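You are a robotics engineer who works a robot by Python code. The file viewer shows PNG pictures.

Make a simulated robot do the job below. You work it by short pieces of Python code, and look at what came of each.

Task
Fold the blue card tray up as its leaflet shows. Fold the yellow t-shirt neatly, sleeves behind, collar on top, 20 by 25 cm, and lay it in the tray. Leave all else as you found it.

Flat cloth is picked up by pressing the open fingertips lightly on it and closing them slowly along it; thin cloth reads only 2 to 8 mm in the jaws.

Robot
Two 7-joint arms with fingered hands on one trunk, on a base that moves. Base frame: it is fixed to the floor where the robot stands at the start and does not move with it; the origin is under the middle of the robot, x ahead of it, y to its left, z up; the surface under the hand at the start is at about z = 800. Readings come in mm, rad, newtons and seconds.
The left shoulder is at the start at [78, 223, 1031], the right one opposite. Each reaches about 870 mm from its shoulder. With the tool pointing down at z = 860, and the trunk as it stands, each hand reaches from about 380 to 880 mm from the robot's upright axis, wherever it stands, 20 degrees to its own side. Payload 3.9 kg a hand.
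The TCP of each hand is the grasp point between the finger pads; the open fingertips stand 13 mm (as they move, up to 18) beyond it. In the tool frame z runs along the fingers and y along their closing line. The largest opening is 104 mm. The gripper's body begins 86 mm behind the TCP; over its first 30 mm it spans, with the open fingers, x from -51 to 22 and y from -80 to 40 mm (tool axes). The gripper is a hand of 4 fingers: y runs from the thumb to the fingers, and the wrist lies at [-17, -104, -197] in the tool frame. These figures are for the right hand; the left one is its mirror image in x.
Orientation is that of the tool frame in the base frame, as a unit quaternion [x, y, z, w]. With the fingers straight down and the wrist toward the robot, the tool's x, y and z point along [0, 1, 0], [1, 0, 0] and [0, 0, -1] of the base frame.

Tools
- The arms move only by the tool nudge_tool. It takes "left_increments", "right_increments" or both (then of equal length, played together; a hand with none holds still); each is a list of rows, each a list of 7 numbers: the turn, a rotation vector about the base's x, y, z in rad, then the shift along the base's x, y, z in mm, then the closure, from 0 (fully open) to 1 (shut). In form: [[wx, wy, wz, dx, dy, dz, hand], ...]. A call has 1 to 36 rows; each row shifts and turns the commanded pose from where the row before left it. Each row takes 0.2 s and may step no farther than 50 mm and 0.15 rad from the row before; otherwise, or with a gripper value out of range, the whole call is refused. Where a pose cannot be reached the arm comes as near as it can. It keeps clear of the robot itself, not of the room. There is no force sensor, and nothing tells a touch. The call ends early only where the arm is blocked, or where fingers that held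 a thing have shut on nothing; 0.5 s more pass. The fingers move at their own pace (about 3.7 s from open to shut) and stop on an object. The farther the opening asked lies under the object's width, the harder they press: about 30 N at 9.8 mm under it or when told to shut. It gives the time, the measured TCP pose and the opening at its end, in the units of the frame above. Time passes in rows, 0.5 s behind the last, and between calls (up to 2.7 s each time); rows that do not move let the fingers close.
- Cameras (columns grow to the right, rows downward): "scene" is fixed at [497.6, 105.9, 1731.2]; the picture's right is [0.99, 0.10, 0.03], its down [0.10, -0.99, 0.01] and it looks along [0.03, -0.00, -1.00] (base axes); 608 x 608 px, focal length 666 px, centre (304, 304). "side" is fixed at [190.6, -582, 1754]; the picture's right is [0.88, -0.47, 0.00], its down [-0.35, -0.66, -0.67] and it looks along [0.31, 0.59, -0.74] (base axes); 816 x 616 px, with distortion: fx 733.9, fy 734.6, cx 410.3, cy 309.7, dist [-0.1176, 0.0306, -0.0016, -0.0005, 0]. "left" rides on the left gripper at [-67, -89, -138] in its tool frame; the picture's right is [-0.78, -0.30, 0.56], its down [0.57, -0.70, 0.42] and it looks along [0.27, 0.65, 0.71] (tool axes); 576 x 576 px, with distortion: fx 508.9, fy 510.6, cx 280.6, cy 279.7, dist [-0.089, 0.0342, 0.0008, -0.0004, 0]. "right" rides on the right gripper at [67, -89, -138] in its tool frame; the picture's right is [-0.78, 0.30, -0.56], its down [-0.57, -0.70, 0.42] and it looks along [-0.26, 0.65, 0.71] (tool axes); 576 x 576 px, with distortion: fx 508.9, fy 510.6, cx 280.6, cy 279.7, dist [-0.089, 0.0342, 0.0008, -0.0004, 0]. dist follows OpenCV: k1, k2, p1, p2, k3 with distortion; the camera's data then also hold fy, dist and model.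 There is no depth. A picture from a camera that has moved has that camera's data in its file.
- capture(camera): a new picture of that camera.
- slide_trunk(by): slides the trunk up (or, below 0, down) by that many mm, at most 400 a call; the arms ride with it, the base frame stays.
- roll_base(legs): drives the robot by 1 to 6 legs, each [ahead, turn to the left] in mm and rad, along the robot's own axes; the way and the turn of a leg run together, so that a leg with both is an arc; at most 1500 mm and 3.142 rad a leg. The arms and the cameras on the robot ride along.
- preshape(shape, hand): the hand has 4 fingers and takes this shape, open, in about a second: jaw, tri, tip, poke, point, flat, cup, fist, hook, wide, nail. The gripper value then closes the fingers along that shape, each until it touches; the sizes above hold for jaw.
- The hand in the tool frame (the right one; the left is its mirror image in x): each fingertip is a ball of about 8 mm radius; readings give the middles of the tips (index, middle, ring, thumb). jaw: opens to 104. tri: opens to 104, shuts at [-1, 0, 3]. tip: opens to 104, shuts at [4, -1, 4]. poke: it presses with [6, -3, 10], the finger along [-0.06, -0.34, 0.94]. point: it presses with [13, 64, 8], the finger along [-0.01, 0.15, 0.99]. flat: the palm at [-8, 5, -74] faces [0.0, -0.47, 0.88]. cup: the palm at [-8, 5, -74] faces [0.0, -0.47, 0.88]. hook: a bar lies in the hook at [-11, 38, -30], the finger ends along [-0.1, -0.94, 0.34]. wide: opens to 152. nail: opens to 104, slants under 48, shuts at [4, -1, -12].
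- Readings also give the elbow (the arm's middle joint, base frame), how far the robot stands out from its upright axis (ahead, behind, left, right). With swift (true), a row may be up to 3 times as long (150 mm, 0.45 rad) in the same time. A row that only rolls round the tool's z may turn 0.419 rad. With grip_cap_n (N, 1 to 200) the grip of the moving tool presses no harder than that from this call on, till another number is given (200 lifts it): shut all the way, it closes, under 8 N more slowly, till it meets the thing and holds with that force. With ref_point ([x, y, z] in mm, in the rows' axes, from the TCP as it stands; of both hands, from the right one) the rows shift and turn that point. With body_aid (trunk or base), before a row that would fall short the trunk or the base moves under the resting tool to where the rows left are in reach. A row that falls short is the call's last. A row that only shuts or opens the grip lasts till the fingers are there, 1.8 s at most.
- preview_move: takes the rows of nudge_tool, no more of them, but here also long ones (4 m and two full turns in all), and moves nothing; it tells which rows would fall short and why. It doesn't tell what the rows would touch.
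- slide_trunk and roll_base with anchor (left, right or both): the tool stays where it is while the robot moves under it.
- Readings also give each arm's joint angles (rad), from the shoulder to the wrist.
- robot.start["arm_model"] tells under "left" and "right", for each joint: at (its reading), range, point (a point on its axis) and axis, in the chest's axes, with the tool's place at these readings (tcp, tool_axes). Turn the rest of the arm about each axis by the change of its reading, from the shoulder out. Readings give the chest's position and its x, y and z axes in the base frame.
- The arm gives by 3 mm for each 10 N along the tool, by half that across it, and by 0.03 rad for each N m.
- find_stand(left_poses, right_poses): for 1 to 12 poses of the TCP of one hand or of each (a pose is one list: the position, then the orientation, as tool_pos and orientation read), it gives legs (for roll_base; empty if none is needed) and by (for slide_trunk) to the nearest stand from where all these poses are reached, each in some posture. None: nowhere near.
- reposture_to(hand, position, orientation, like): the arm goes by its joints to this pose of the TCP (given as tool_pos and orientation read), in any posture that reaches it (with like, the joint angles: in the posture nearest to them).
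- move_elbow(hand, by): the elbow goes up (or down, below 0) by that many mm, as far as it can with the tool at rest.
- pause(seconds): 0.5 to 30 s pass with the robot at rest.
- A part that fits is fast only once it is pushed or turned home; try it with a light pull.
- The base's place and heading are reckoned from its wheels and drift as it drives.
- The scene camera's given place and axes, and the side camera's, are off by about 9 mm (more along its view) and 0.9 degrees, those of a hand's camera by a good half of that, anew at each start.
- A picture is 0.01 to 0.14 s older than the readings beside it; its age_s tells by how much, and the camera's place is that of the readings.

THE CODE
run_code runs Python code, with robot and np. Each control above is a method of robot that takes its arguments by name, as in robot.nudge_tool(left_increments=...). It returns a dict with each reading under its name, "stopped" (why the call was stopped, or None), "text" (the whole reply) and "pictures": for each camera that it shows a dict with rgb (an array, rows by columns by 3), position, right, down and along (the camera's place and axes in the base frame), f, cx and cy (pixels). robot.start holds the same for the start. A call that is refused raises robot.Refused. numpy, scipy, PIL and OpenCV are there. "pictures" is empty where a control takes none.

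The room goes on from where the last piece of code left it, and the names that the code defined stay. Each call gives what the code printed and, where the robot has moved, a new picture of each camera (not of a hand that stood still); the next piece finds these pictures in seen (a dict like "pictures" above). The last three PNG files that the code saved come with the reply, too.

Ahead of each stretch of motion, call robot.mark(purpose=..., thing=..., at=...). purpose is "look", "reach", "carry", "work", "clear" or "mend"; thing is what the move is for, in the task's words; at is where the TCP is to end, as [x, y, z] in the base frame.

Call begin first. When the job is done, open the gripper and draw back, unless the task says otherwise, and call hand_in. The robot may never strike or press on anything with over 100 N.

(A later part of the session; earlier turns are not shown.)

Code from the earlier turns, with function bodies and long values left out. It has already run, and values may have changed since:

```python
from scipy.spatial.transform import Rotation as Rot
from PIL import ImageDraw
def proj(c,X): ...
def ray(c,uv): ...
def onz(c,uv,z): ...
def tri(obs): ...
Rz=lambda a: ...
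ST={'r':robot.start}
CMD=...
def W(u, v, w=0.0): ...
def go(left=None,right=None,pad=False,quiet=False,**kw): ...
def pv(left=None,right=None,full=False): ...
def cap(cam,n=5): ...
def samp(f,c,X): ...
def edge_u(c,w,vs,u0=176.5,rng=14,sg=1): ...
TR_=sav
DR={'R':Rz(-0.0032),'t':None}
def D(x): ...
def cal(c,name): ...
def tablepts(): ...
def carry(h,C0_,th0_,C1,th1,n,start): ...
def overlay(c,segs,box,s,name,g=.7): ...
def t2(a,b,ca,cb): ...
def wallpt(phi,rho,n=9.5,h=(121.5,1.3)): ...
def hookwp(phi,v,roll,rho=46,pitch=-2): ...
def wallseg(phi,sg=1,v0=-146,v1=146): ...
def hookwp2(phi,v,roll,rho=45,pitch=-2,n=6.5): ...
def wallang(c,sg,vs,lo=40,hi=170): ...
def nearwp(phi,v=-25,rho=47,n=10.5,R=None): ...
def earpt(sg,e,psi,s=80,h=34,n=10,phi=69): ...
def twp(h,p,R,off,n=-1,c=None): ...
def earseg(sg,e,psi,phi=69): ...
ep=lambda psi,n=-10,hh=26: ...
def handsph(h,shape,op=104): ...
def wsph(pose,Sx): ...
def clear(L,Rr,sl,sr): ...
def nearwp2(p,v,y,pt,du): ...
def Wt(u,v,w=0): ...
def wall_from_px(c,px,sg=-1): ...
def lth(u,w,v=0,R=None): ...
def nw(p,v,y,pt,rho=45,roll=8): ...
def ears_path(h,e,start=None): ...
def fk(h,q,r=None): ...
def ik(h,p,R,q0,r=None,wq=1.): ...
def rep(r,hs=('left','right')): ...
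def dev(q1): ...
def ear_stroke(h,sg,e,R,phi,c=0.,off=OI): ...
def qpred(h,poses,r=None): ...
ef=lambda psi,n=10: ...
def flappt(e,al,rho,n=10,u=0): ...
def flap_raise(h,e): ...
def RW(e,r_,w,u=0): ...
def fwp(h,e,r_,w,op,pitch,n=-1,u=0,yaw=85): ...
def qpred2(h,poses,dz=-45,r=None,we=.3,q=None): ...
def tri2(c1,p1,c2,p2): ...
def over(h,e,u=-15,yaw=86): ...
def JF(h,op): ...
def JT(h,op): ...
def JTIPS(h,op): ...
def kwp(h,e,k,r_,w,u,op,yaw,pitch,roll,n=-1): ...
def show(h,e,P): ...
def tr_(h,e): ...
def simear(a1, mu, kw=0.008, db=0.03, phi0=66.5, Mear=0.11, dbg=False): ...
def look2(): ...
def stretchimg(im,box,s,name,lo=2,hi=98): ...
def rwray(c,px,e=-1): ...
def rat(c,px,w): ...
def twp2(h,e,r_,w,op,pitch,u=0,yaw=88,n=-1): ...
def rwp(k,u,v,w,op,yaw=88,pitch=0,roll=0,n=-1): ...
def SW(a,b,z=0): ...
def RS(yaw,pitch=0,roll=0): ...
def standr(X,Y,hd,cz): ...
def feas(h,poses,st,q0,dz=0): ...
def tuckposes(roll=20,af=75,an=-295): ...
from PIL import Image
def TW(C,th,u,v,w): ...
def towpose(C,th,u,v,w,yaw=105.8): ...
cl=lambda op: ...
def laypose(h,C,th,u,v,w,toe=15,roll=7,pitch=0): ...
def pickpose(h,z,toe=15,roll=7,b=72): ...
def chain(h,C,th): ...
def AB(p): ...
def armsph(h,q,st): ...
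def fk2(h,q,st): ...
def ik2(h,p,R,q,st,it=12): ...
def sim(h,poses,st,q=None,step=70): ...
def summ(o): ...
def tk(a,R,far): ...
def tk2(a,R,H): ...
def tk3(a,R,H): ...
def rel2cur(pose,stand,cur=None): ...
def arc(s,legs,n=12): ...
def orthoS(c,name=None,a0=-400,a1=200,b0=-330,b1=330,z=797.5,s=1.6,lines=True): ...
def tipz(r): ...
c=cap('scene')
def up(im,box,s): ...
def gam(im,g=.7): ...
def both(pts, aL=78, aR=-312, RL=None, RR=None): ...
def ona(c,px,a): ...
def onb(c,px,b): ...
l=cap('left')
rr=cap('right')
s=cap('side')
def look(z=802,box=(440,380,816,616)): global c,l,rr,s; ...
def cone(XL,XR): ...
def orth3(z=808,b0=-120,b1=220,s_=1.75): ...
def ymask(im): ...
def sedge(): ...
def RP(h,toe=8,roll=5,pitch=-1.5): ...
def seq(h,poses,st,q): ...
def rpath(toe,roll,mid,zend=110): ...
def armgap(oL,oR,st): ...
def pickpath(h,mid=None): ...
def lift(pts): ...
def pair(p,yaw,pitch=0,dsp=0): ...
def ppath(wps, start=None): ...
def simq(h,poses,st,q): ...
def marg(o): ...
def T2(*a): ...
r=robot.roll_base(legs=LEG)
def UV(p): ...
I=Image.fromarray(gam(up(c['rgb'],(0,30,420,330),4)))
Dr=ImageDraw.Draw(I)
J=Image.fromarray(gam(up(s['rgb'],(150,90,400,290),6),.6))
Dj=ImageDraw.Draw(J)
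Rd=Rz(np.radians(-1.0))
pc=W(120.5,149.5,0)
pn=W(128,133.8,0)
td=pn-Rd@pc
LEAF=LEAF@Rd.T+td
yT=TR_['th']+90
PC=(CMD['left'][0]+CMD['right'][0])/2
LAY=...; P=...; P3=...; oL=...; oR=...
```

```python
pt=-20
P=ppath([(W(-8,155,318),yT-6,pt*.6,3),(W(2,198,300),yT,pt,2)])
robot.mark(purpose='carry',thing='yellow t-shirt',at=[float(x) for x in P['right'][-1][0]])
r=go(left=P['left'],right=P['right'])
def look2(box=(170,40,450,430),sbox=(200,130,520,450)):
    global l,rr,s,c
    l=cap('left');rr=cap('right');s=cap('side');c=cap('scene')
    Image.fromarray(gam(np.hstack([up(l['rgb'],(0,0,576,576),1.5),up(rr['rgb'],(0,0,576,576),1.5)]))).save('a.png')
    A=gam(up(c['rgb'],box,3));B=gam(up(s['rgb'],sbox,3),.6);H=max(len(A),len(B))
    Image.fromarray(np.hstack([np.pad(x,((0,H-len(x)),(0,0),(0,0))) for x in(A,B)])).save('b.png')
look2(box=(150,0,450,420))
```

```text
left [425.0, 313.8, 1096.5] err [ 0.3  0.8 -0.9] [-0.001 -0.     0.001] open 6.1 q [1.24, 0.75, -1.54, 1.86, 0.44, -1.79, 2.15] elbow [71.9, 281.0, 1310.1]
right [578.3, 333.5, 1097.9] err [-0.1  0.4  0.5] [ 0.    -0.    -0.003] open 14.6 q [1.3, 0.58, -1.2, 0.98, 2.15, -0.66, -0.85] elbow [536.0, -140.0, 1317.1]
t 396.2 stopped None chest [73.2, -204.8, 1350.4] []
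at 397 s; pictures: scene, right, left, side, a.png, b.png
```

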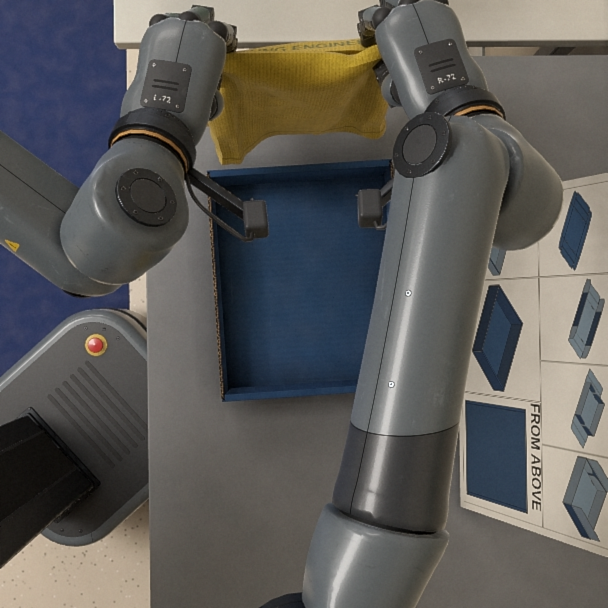

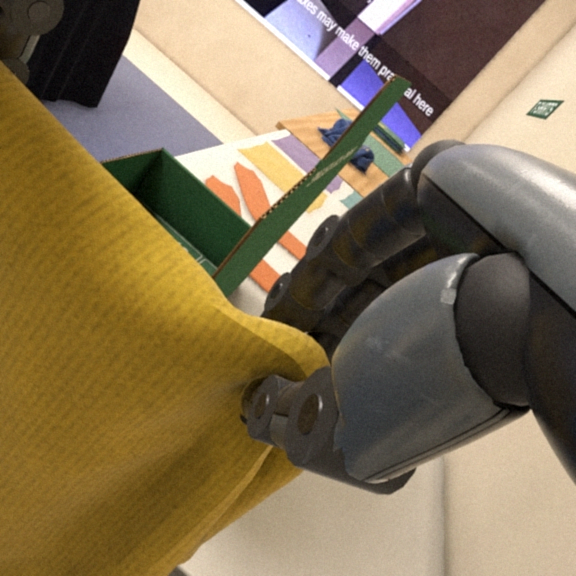

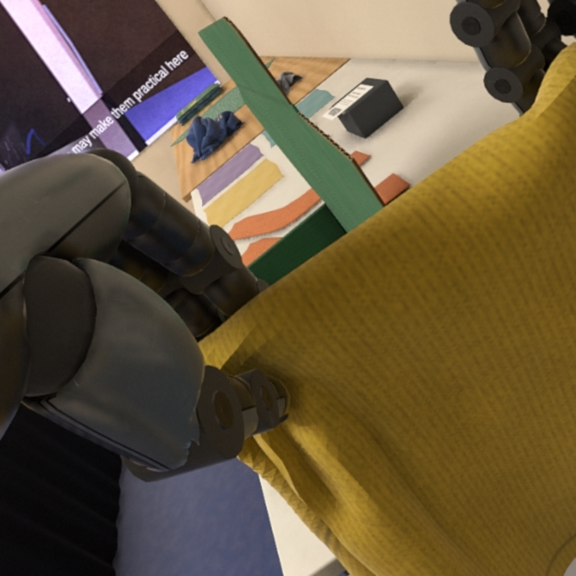

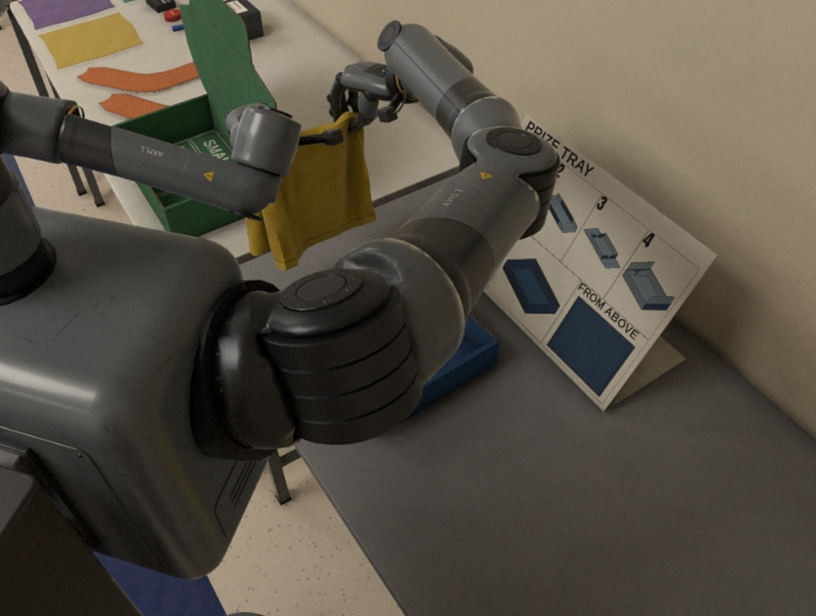

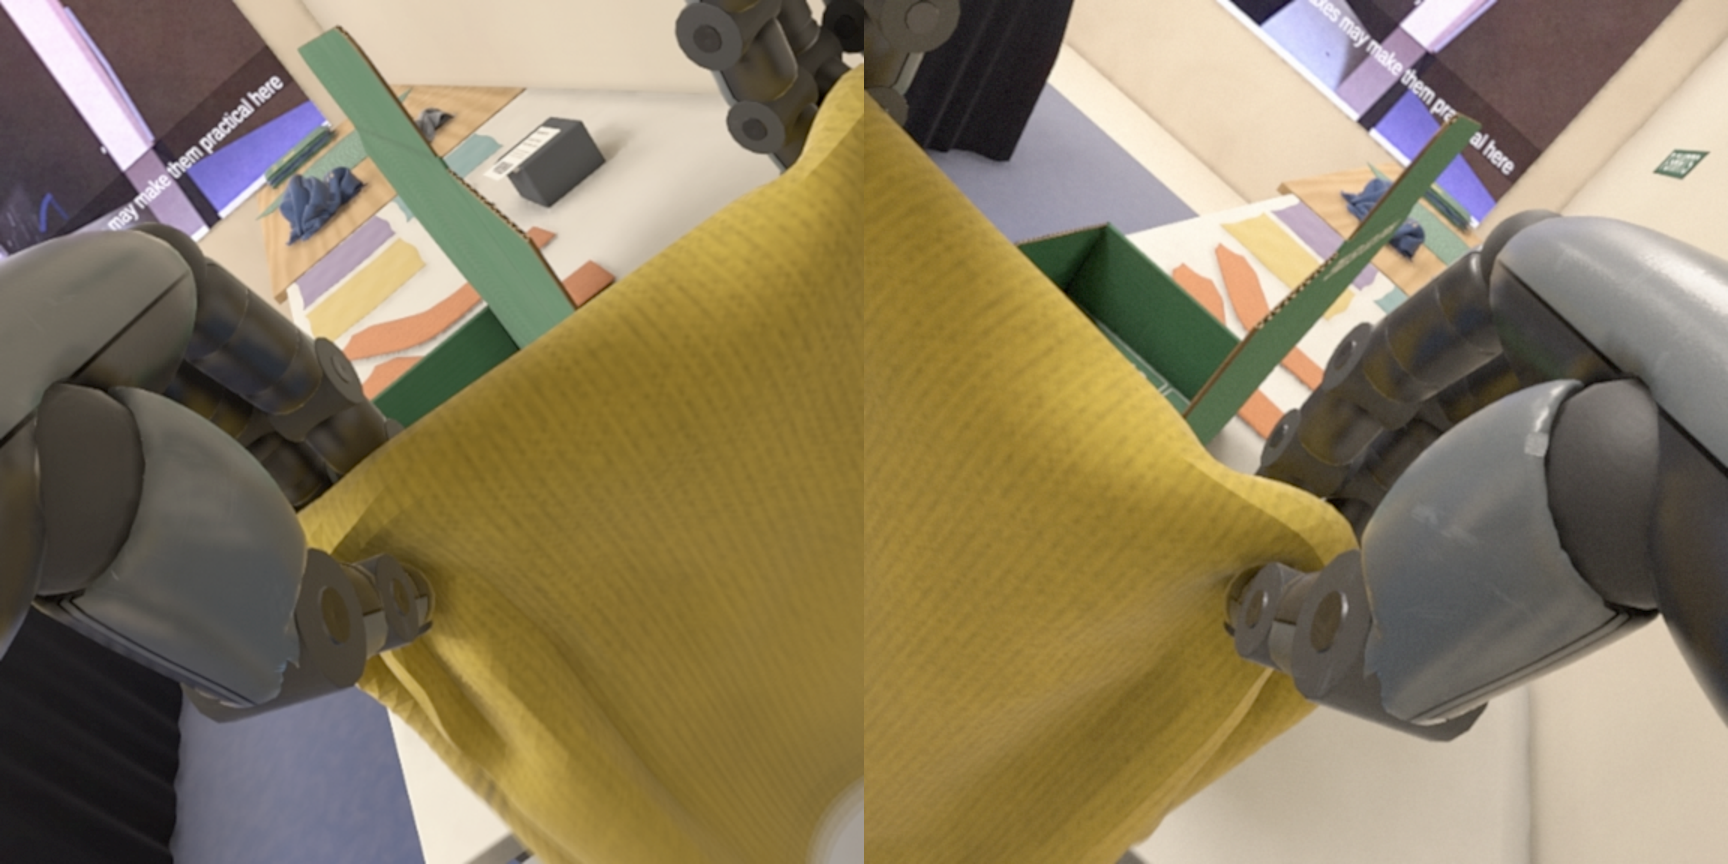

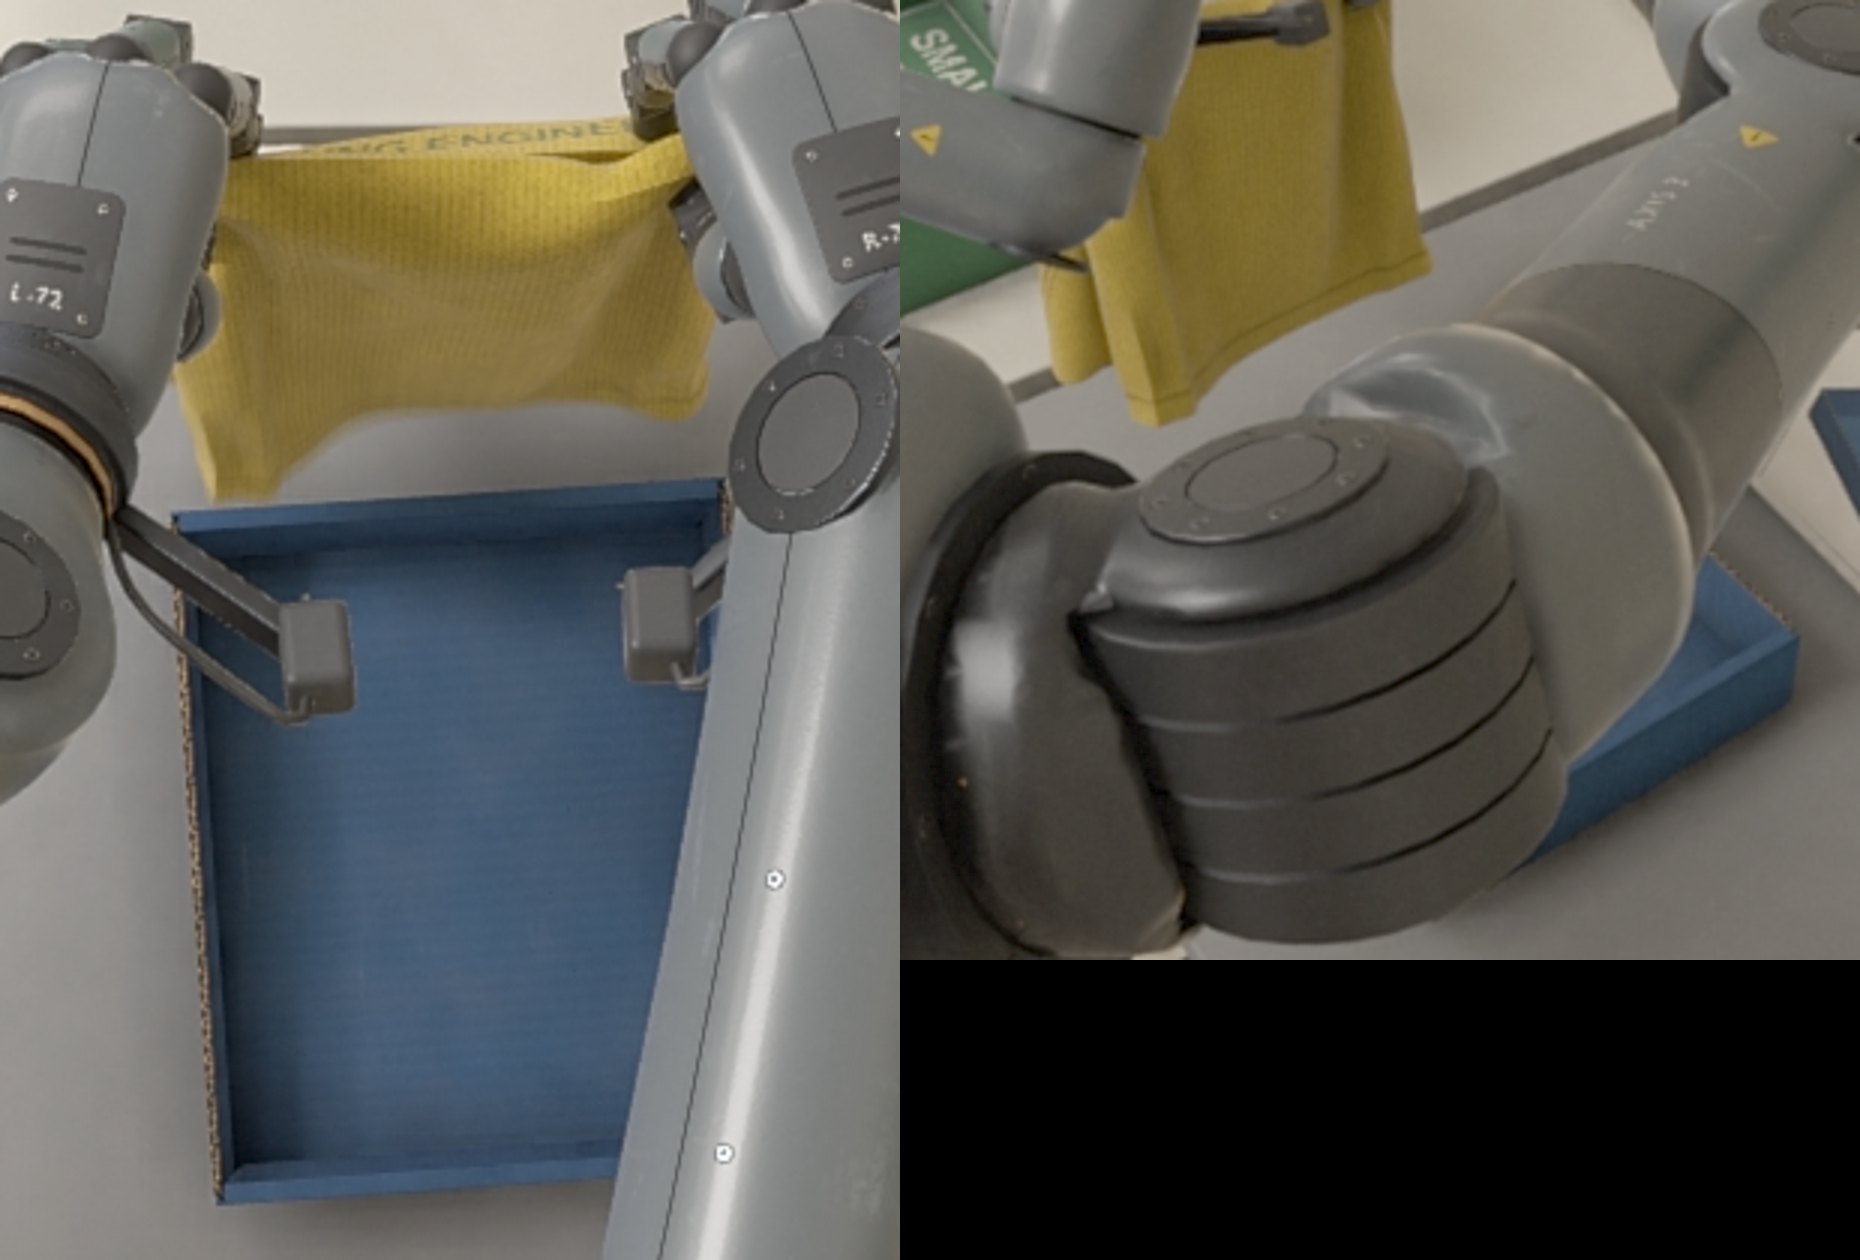

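```python
l=cap('left');rr=cap('right');s=cap('side');c=cap('scene')
def T3(*a):
    x=tri(list(a));return (UV(x[0]).round().tolist(),np.round(x[1],1))
Image.fromarray(np.hstack([gam(up(c['rgb'],(190,30,410,190),5),.8),gam(up(s['rgb'],(230,120,390,280),5),.6)])).save('a.png')
print('hem L',T3((c,(221.5,165.5)),(s,(277.5,269.5))))
print('hem kink',T3((c,(240.5,164)),(s,(287,269))))
print('hem R',T3((c,(384,135)),(s,(375,218))))
o,d=ray(s,[(252,256)]);o=UV(o);d=np.atleast_2d(d)[0]@Rz(np.radians(TR_['th']))
for w in(70,85,100): print('shoulder L',(o+d*(w-o[2])/d[2]).round())
print('scene left edge',UV(onz(c,[(207.5,125)],797+100)).round())
```

```text
hem L ([-101.0, 147.0, 114.0], array([6.6, 6.6]))
hem kink ([-80.0, 151.0, 99.0], array([8.5, 8.5]))
hem R ([105.0, 171.0, 102.0], array([1.9, 1.9]))
shoulder L [-109.  250.   70.]
shoulder L [-114.  235.   85.]
shoulder L [-120.  219.  100.]
scene left edge [[-110.  197.  100.]]
at 398 s; pictures: a.png
```

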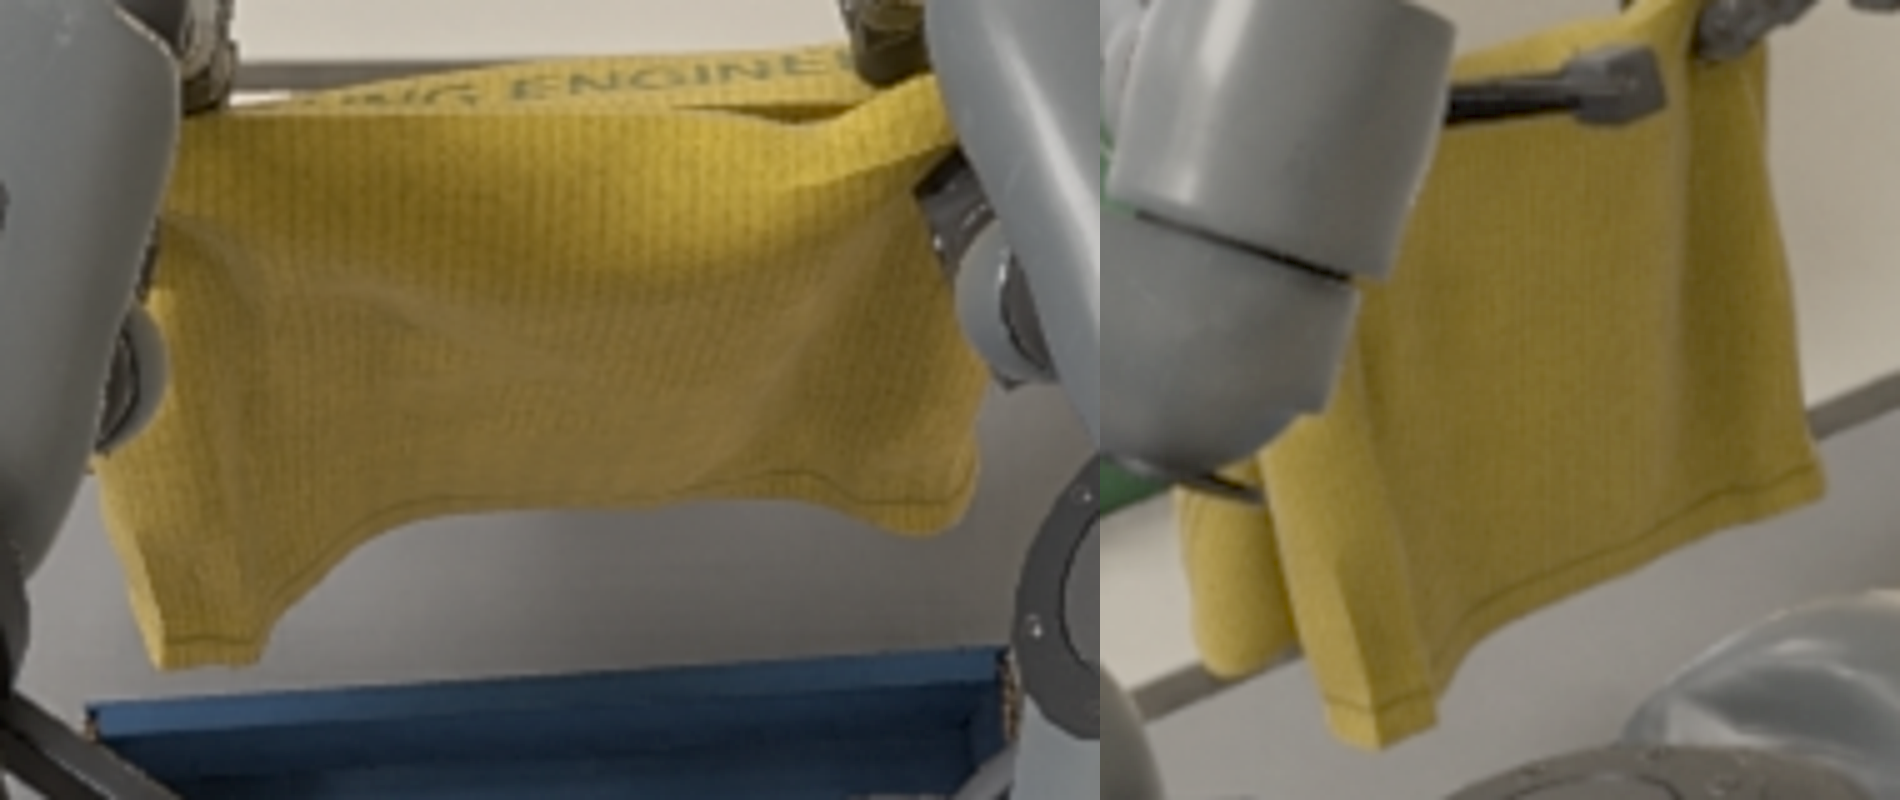

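```python
U0=3
LAY=[(210,275,-22),(208,246,-22),(180,236,-21),(145,226,-20),(110,213,-20),(78,195,-18),(48,172,-16)]
P=ppath([(W(U0,v,w),yT,p_,1) for v,w,p_ in LAY])
pv(left=P['left'],right=P['right'])
robot.mark(purpose='carry',thing='yellow t-shirt',at=[float(x) for x in W(77+U0,-100,45)])
r=go(left=P['left'],right=P['right']);look2(box=(150,40,450,420))
```

```text
every row is in reach
left fingertips at the last pose, as now bent (base frame): [[454.0, 176.0, 969.0], [435.0, 178.0, 969.0], [416.0, 174.0, 969.0], [442.0, 158.0, 966.0]]
right fingertips at the last pose, as now bent (base frame): [[586.0, 195.0, 972.0], [603.0, 204.0, 970.0], [623.0, 205.0, 972.0], [599.0, 176.0, 967.0]]
left [445.1, 163.9, 969.2] err [-0.1 -0.5 -0.2] [-0.001  0.002 -0.   ] open 6.1 q [1.08, 0.33, -1.67, 1.65, 0.37, -1.88, 2.39] elbow [138.9, 209.1, 1223.0]
right [598.6, 184.8, 970.4] err [-0.3  0.3  1. ] [ 0.004 -0.005  0.002] open 14.6 q [1.0, 0.9, -1.25, 1.35, 2.21, -0.54, -1.03] elbow [568.0, -255.1, 1277.8]
t 400.7 stopped None chest [73.3, -204.5, 1350.7] []
at 401 s; pictures: scene, right, left, side, a.png, b.png
```

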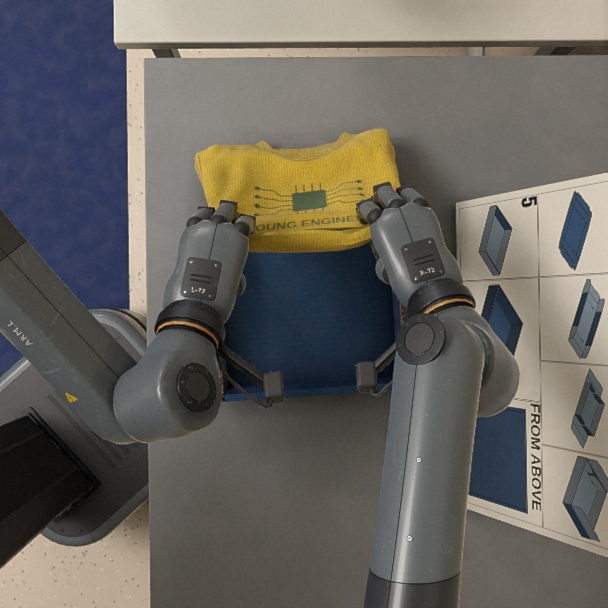

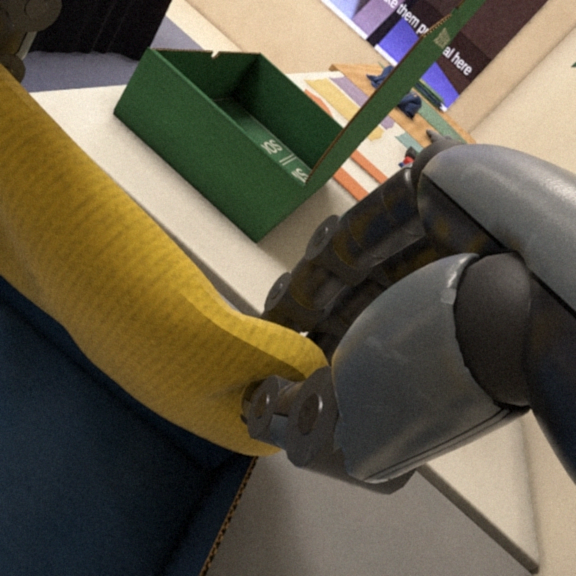

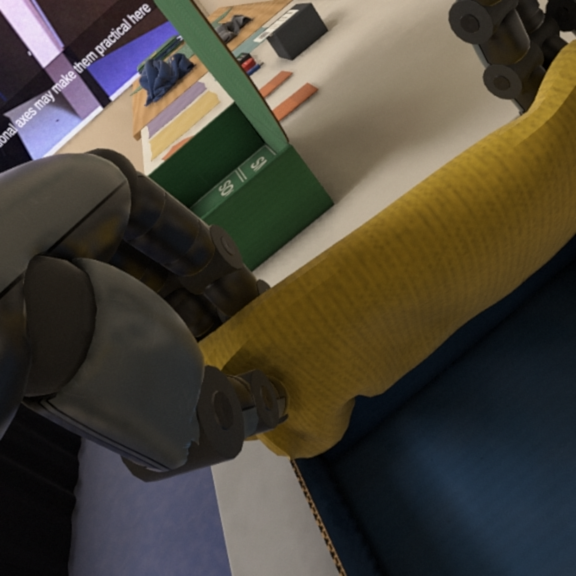

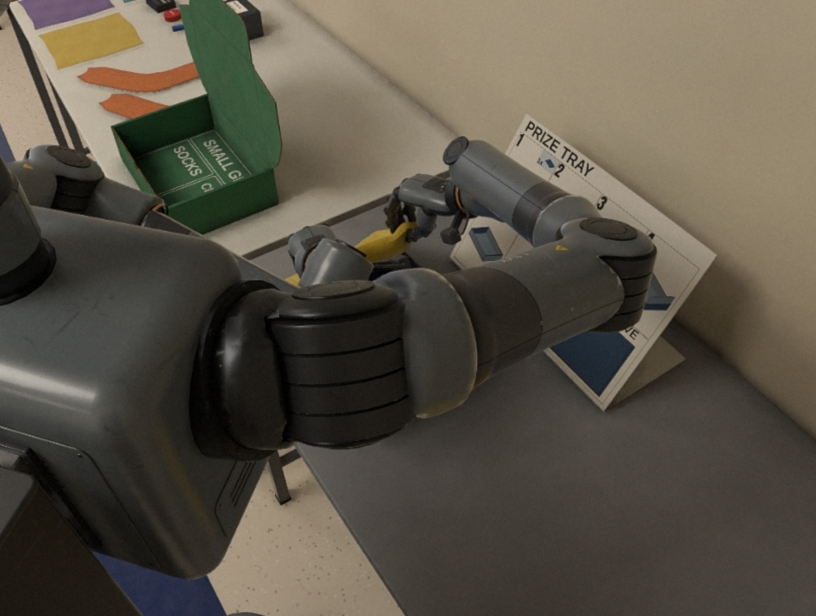

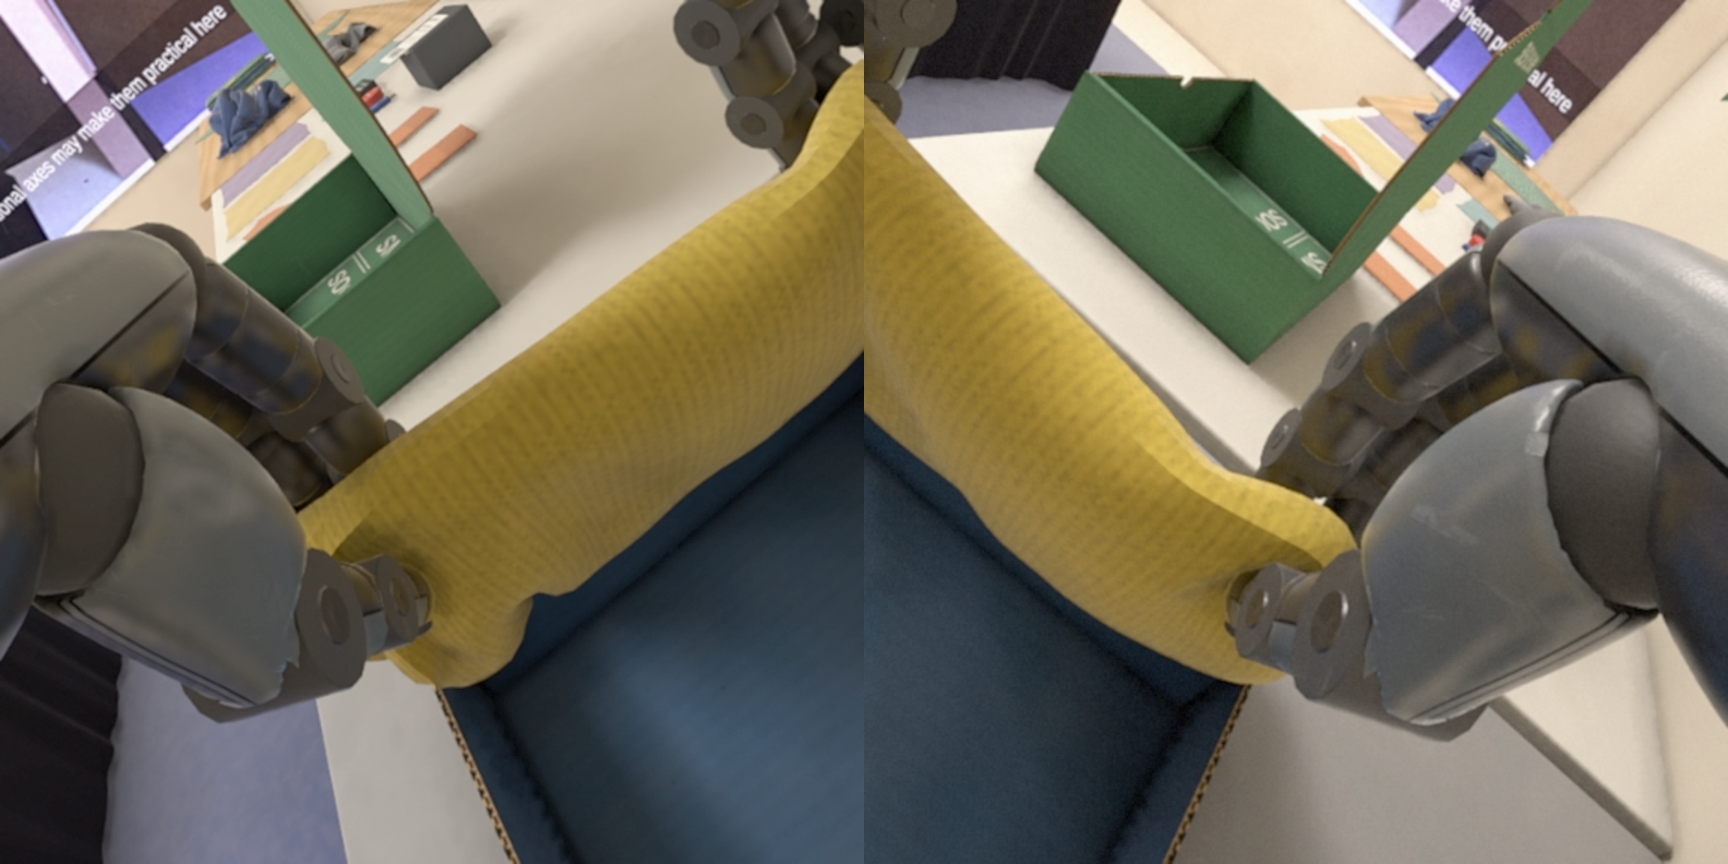

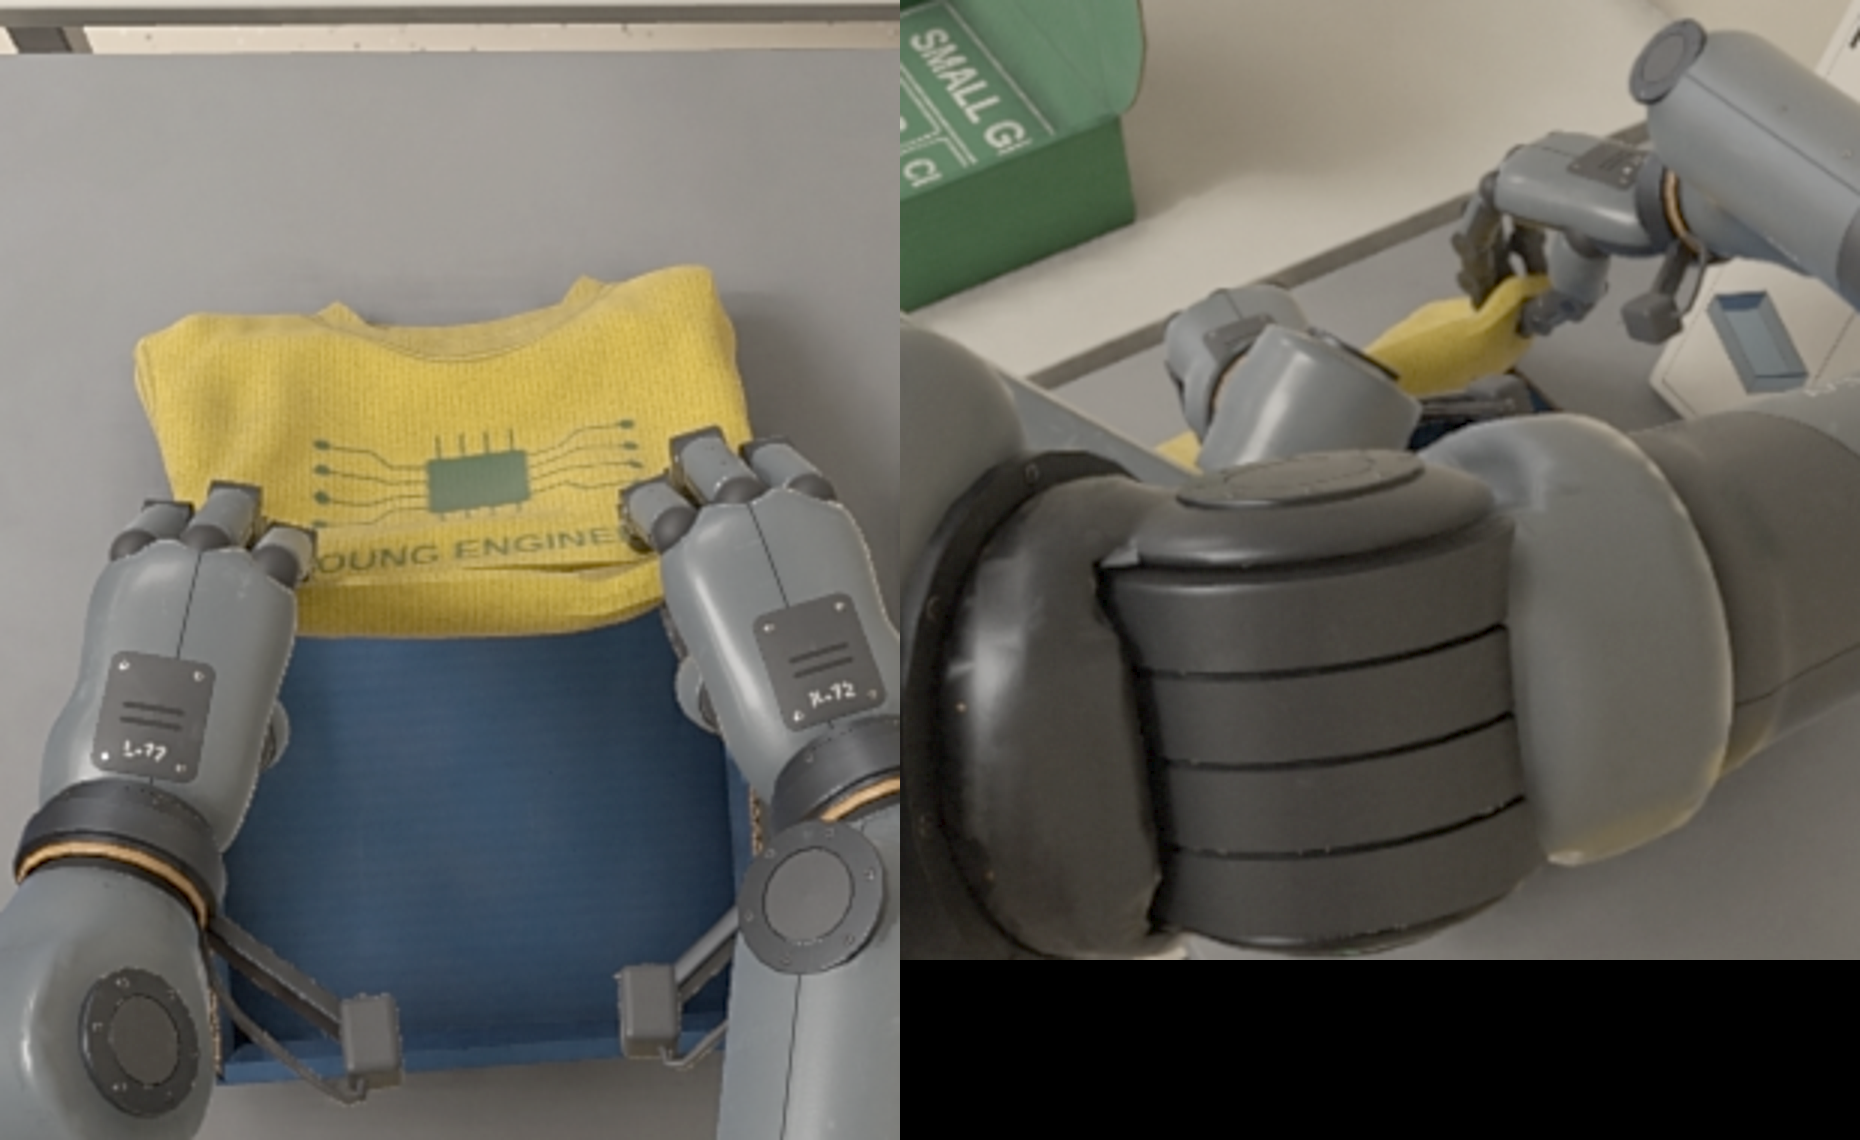

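```python
c=cap('scene',9)
Image.fromarray(gam(up(c['rgb'],(180,110,420,270),7),1.1)).save('a.png')
for w in(40,70,100):
    print(w,UV(onz(c,[(195,156),(212,145),(262,141),(345,132),(386,129),(395,152),(207,200),(399,183)],797.4+w))[:,:2].round().tolist())
print('chip',[UV(onz(c,[(309.3,200.5),(257,188),(359,181)],797.4+w))[:,:2].round().tolist() for w in(90,120)])
```

```text
40 [[-136.0, 173.0], [-113.0, 187.0], [-46.0, 188.0], [64.0, 193.0], [119.0, 193.0], [129.0, 162.0], [-124.0, 114.0], [132.0, 121.0]]
70 [[-132.0, 166.0], [-110.0, 179.0], [-45.0, 180.0], [61.0, 185.0], [114.0, 186.0], [124.0, 155.0], [-121.0, 109.0], [126.0, 115.0]]
100 [[-128.0, 159.0], [-106.0, 172.0], [-45.0, 173.0], [58.0, 177.0], [110.0, 178.0], [119.0, 149.0], [-117.0, 104.0], [121.0, 110.0]]
chip [[[9.0, 97.0], [-55.0, 117.0], [73.0, 118.0]], [[8.0, 93.0], [-54.0, 112.0], [69.0, 112.0]]]
at 401 s; pictures: a.png
```

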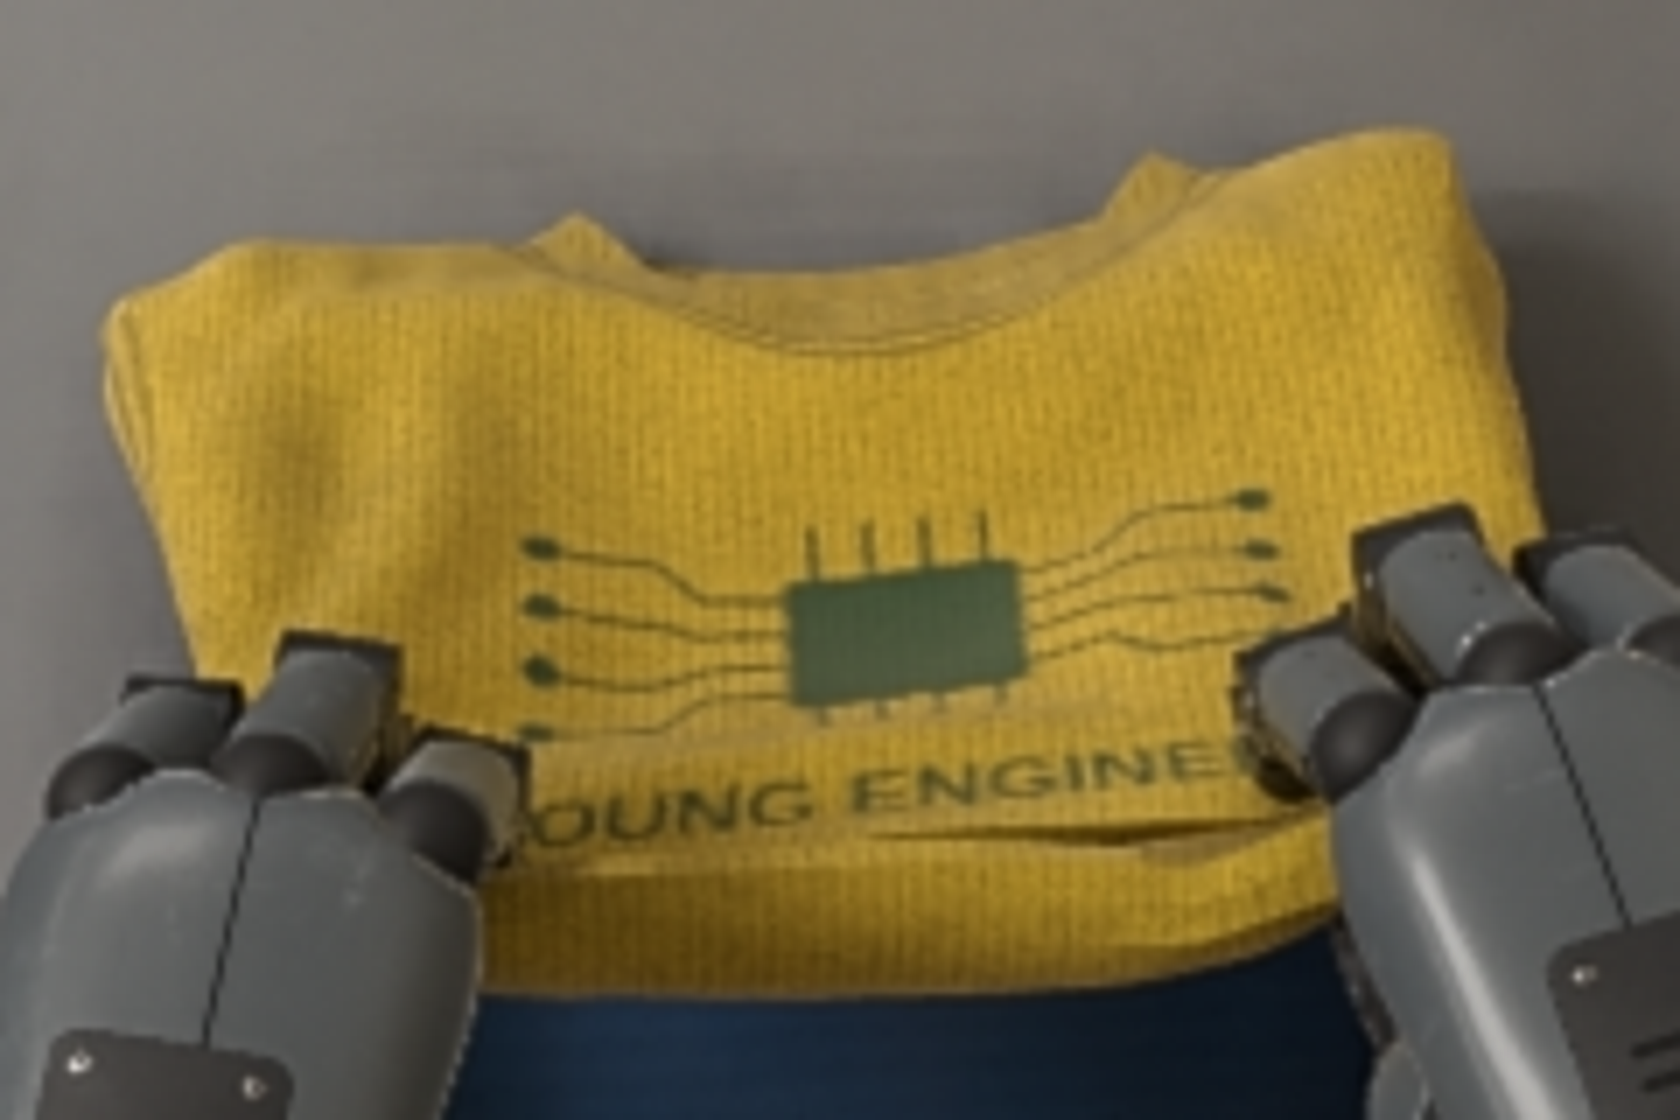

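```python
LAY=[(2,18,145,-13),(1,-12,118,-10),(0,-42,93,-7),(0,-68,72,-3),(0,-90,56,0)]
P=ppath([(W(u,v,w),yT,p_,1) for u,v,w,p_ in LAY])
pv(left=P['left'],right=P['right'])
robot.mark(purpose='carry',thing='yellow t-shirt',at=[float(x) for x in P['right'][-1][0]])
r=go(left=P['left'],right=P['right']);look2(box=(150,100,450,440))
```

```text
every row is in reach
left fingertips at the last pose, as now bent (base frame): [[469.0, 38.0, 850.0], [450.0, 40.0, 848.0], [431.0, 36.0, 849.0], [457.0, 20.0, 852.0]]
right fingertips at the last pose, as now bent (base frame): [[601.0, 58.0, 852.0], [618.0, 66.0, 849.0], [638.0, 67.0, 851.0], [615.0, 38.0, 853.0]]
left [460.3, 26.0, 853.4] err [ 0.1 -1.1  0. ] [ 0.001 -0.003  0.001] open 6.1 q [0.9, 0.01, -1.73, 1.33, 0.4, -1.66, 2.53] elbow [158.0, 123.1, 1163.9]
right [613.9, 47.2, 854.5] err [ 0.  -0.1  1.1] [ 0.002 -0.005 -0.002] open 14.4 q [0.91, 0.99, -1.42, 1.36, 2.13, -0.56, -1.01] elbow [567.0, -294.1, 1267.0]
t 402.3 stopped None chest [72.9, -204.4, 1351.4] []
at 403 s; pictures: scene, right, left, side, a.png, b.png
```

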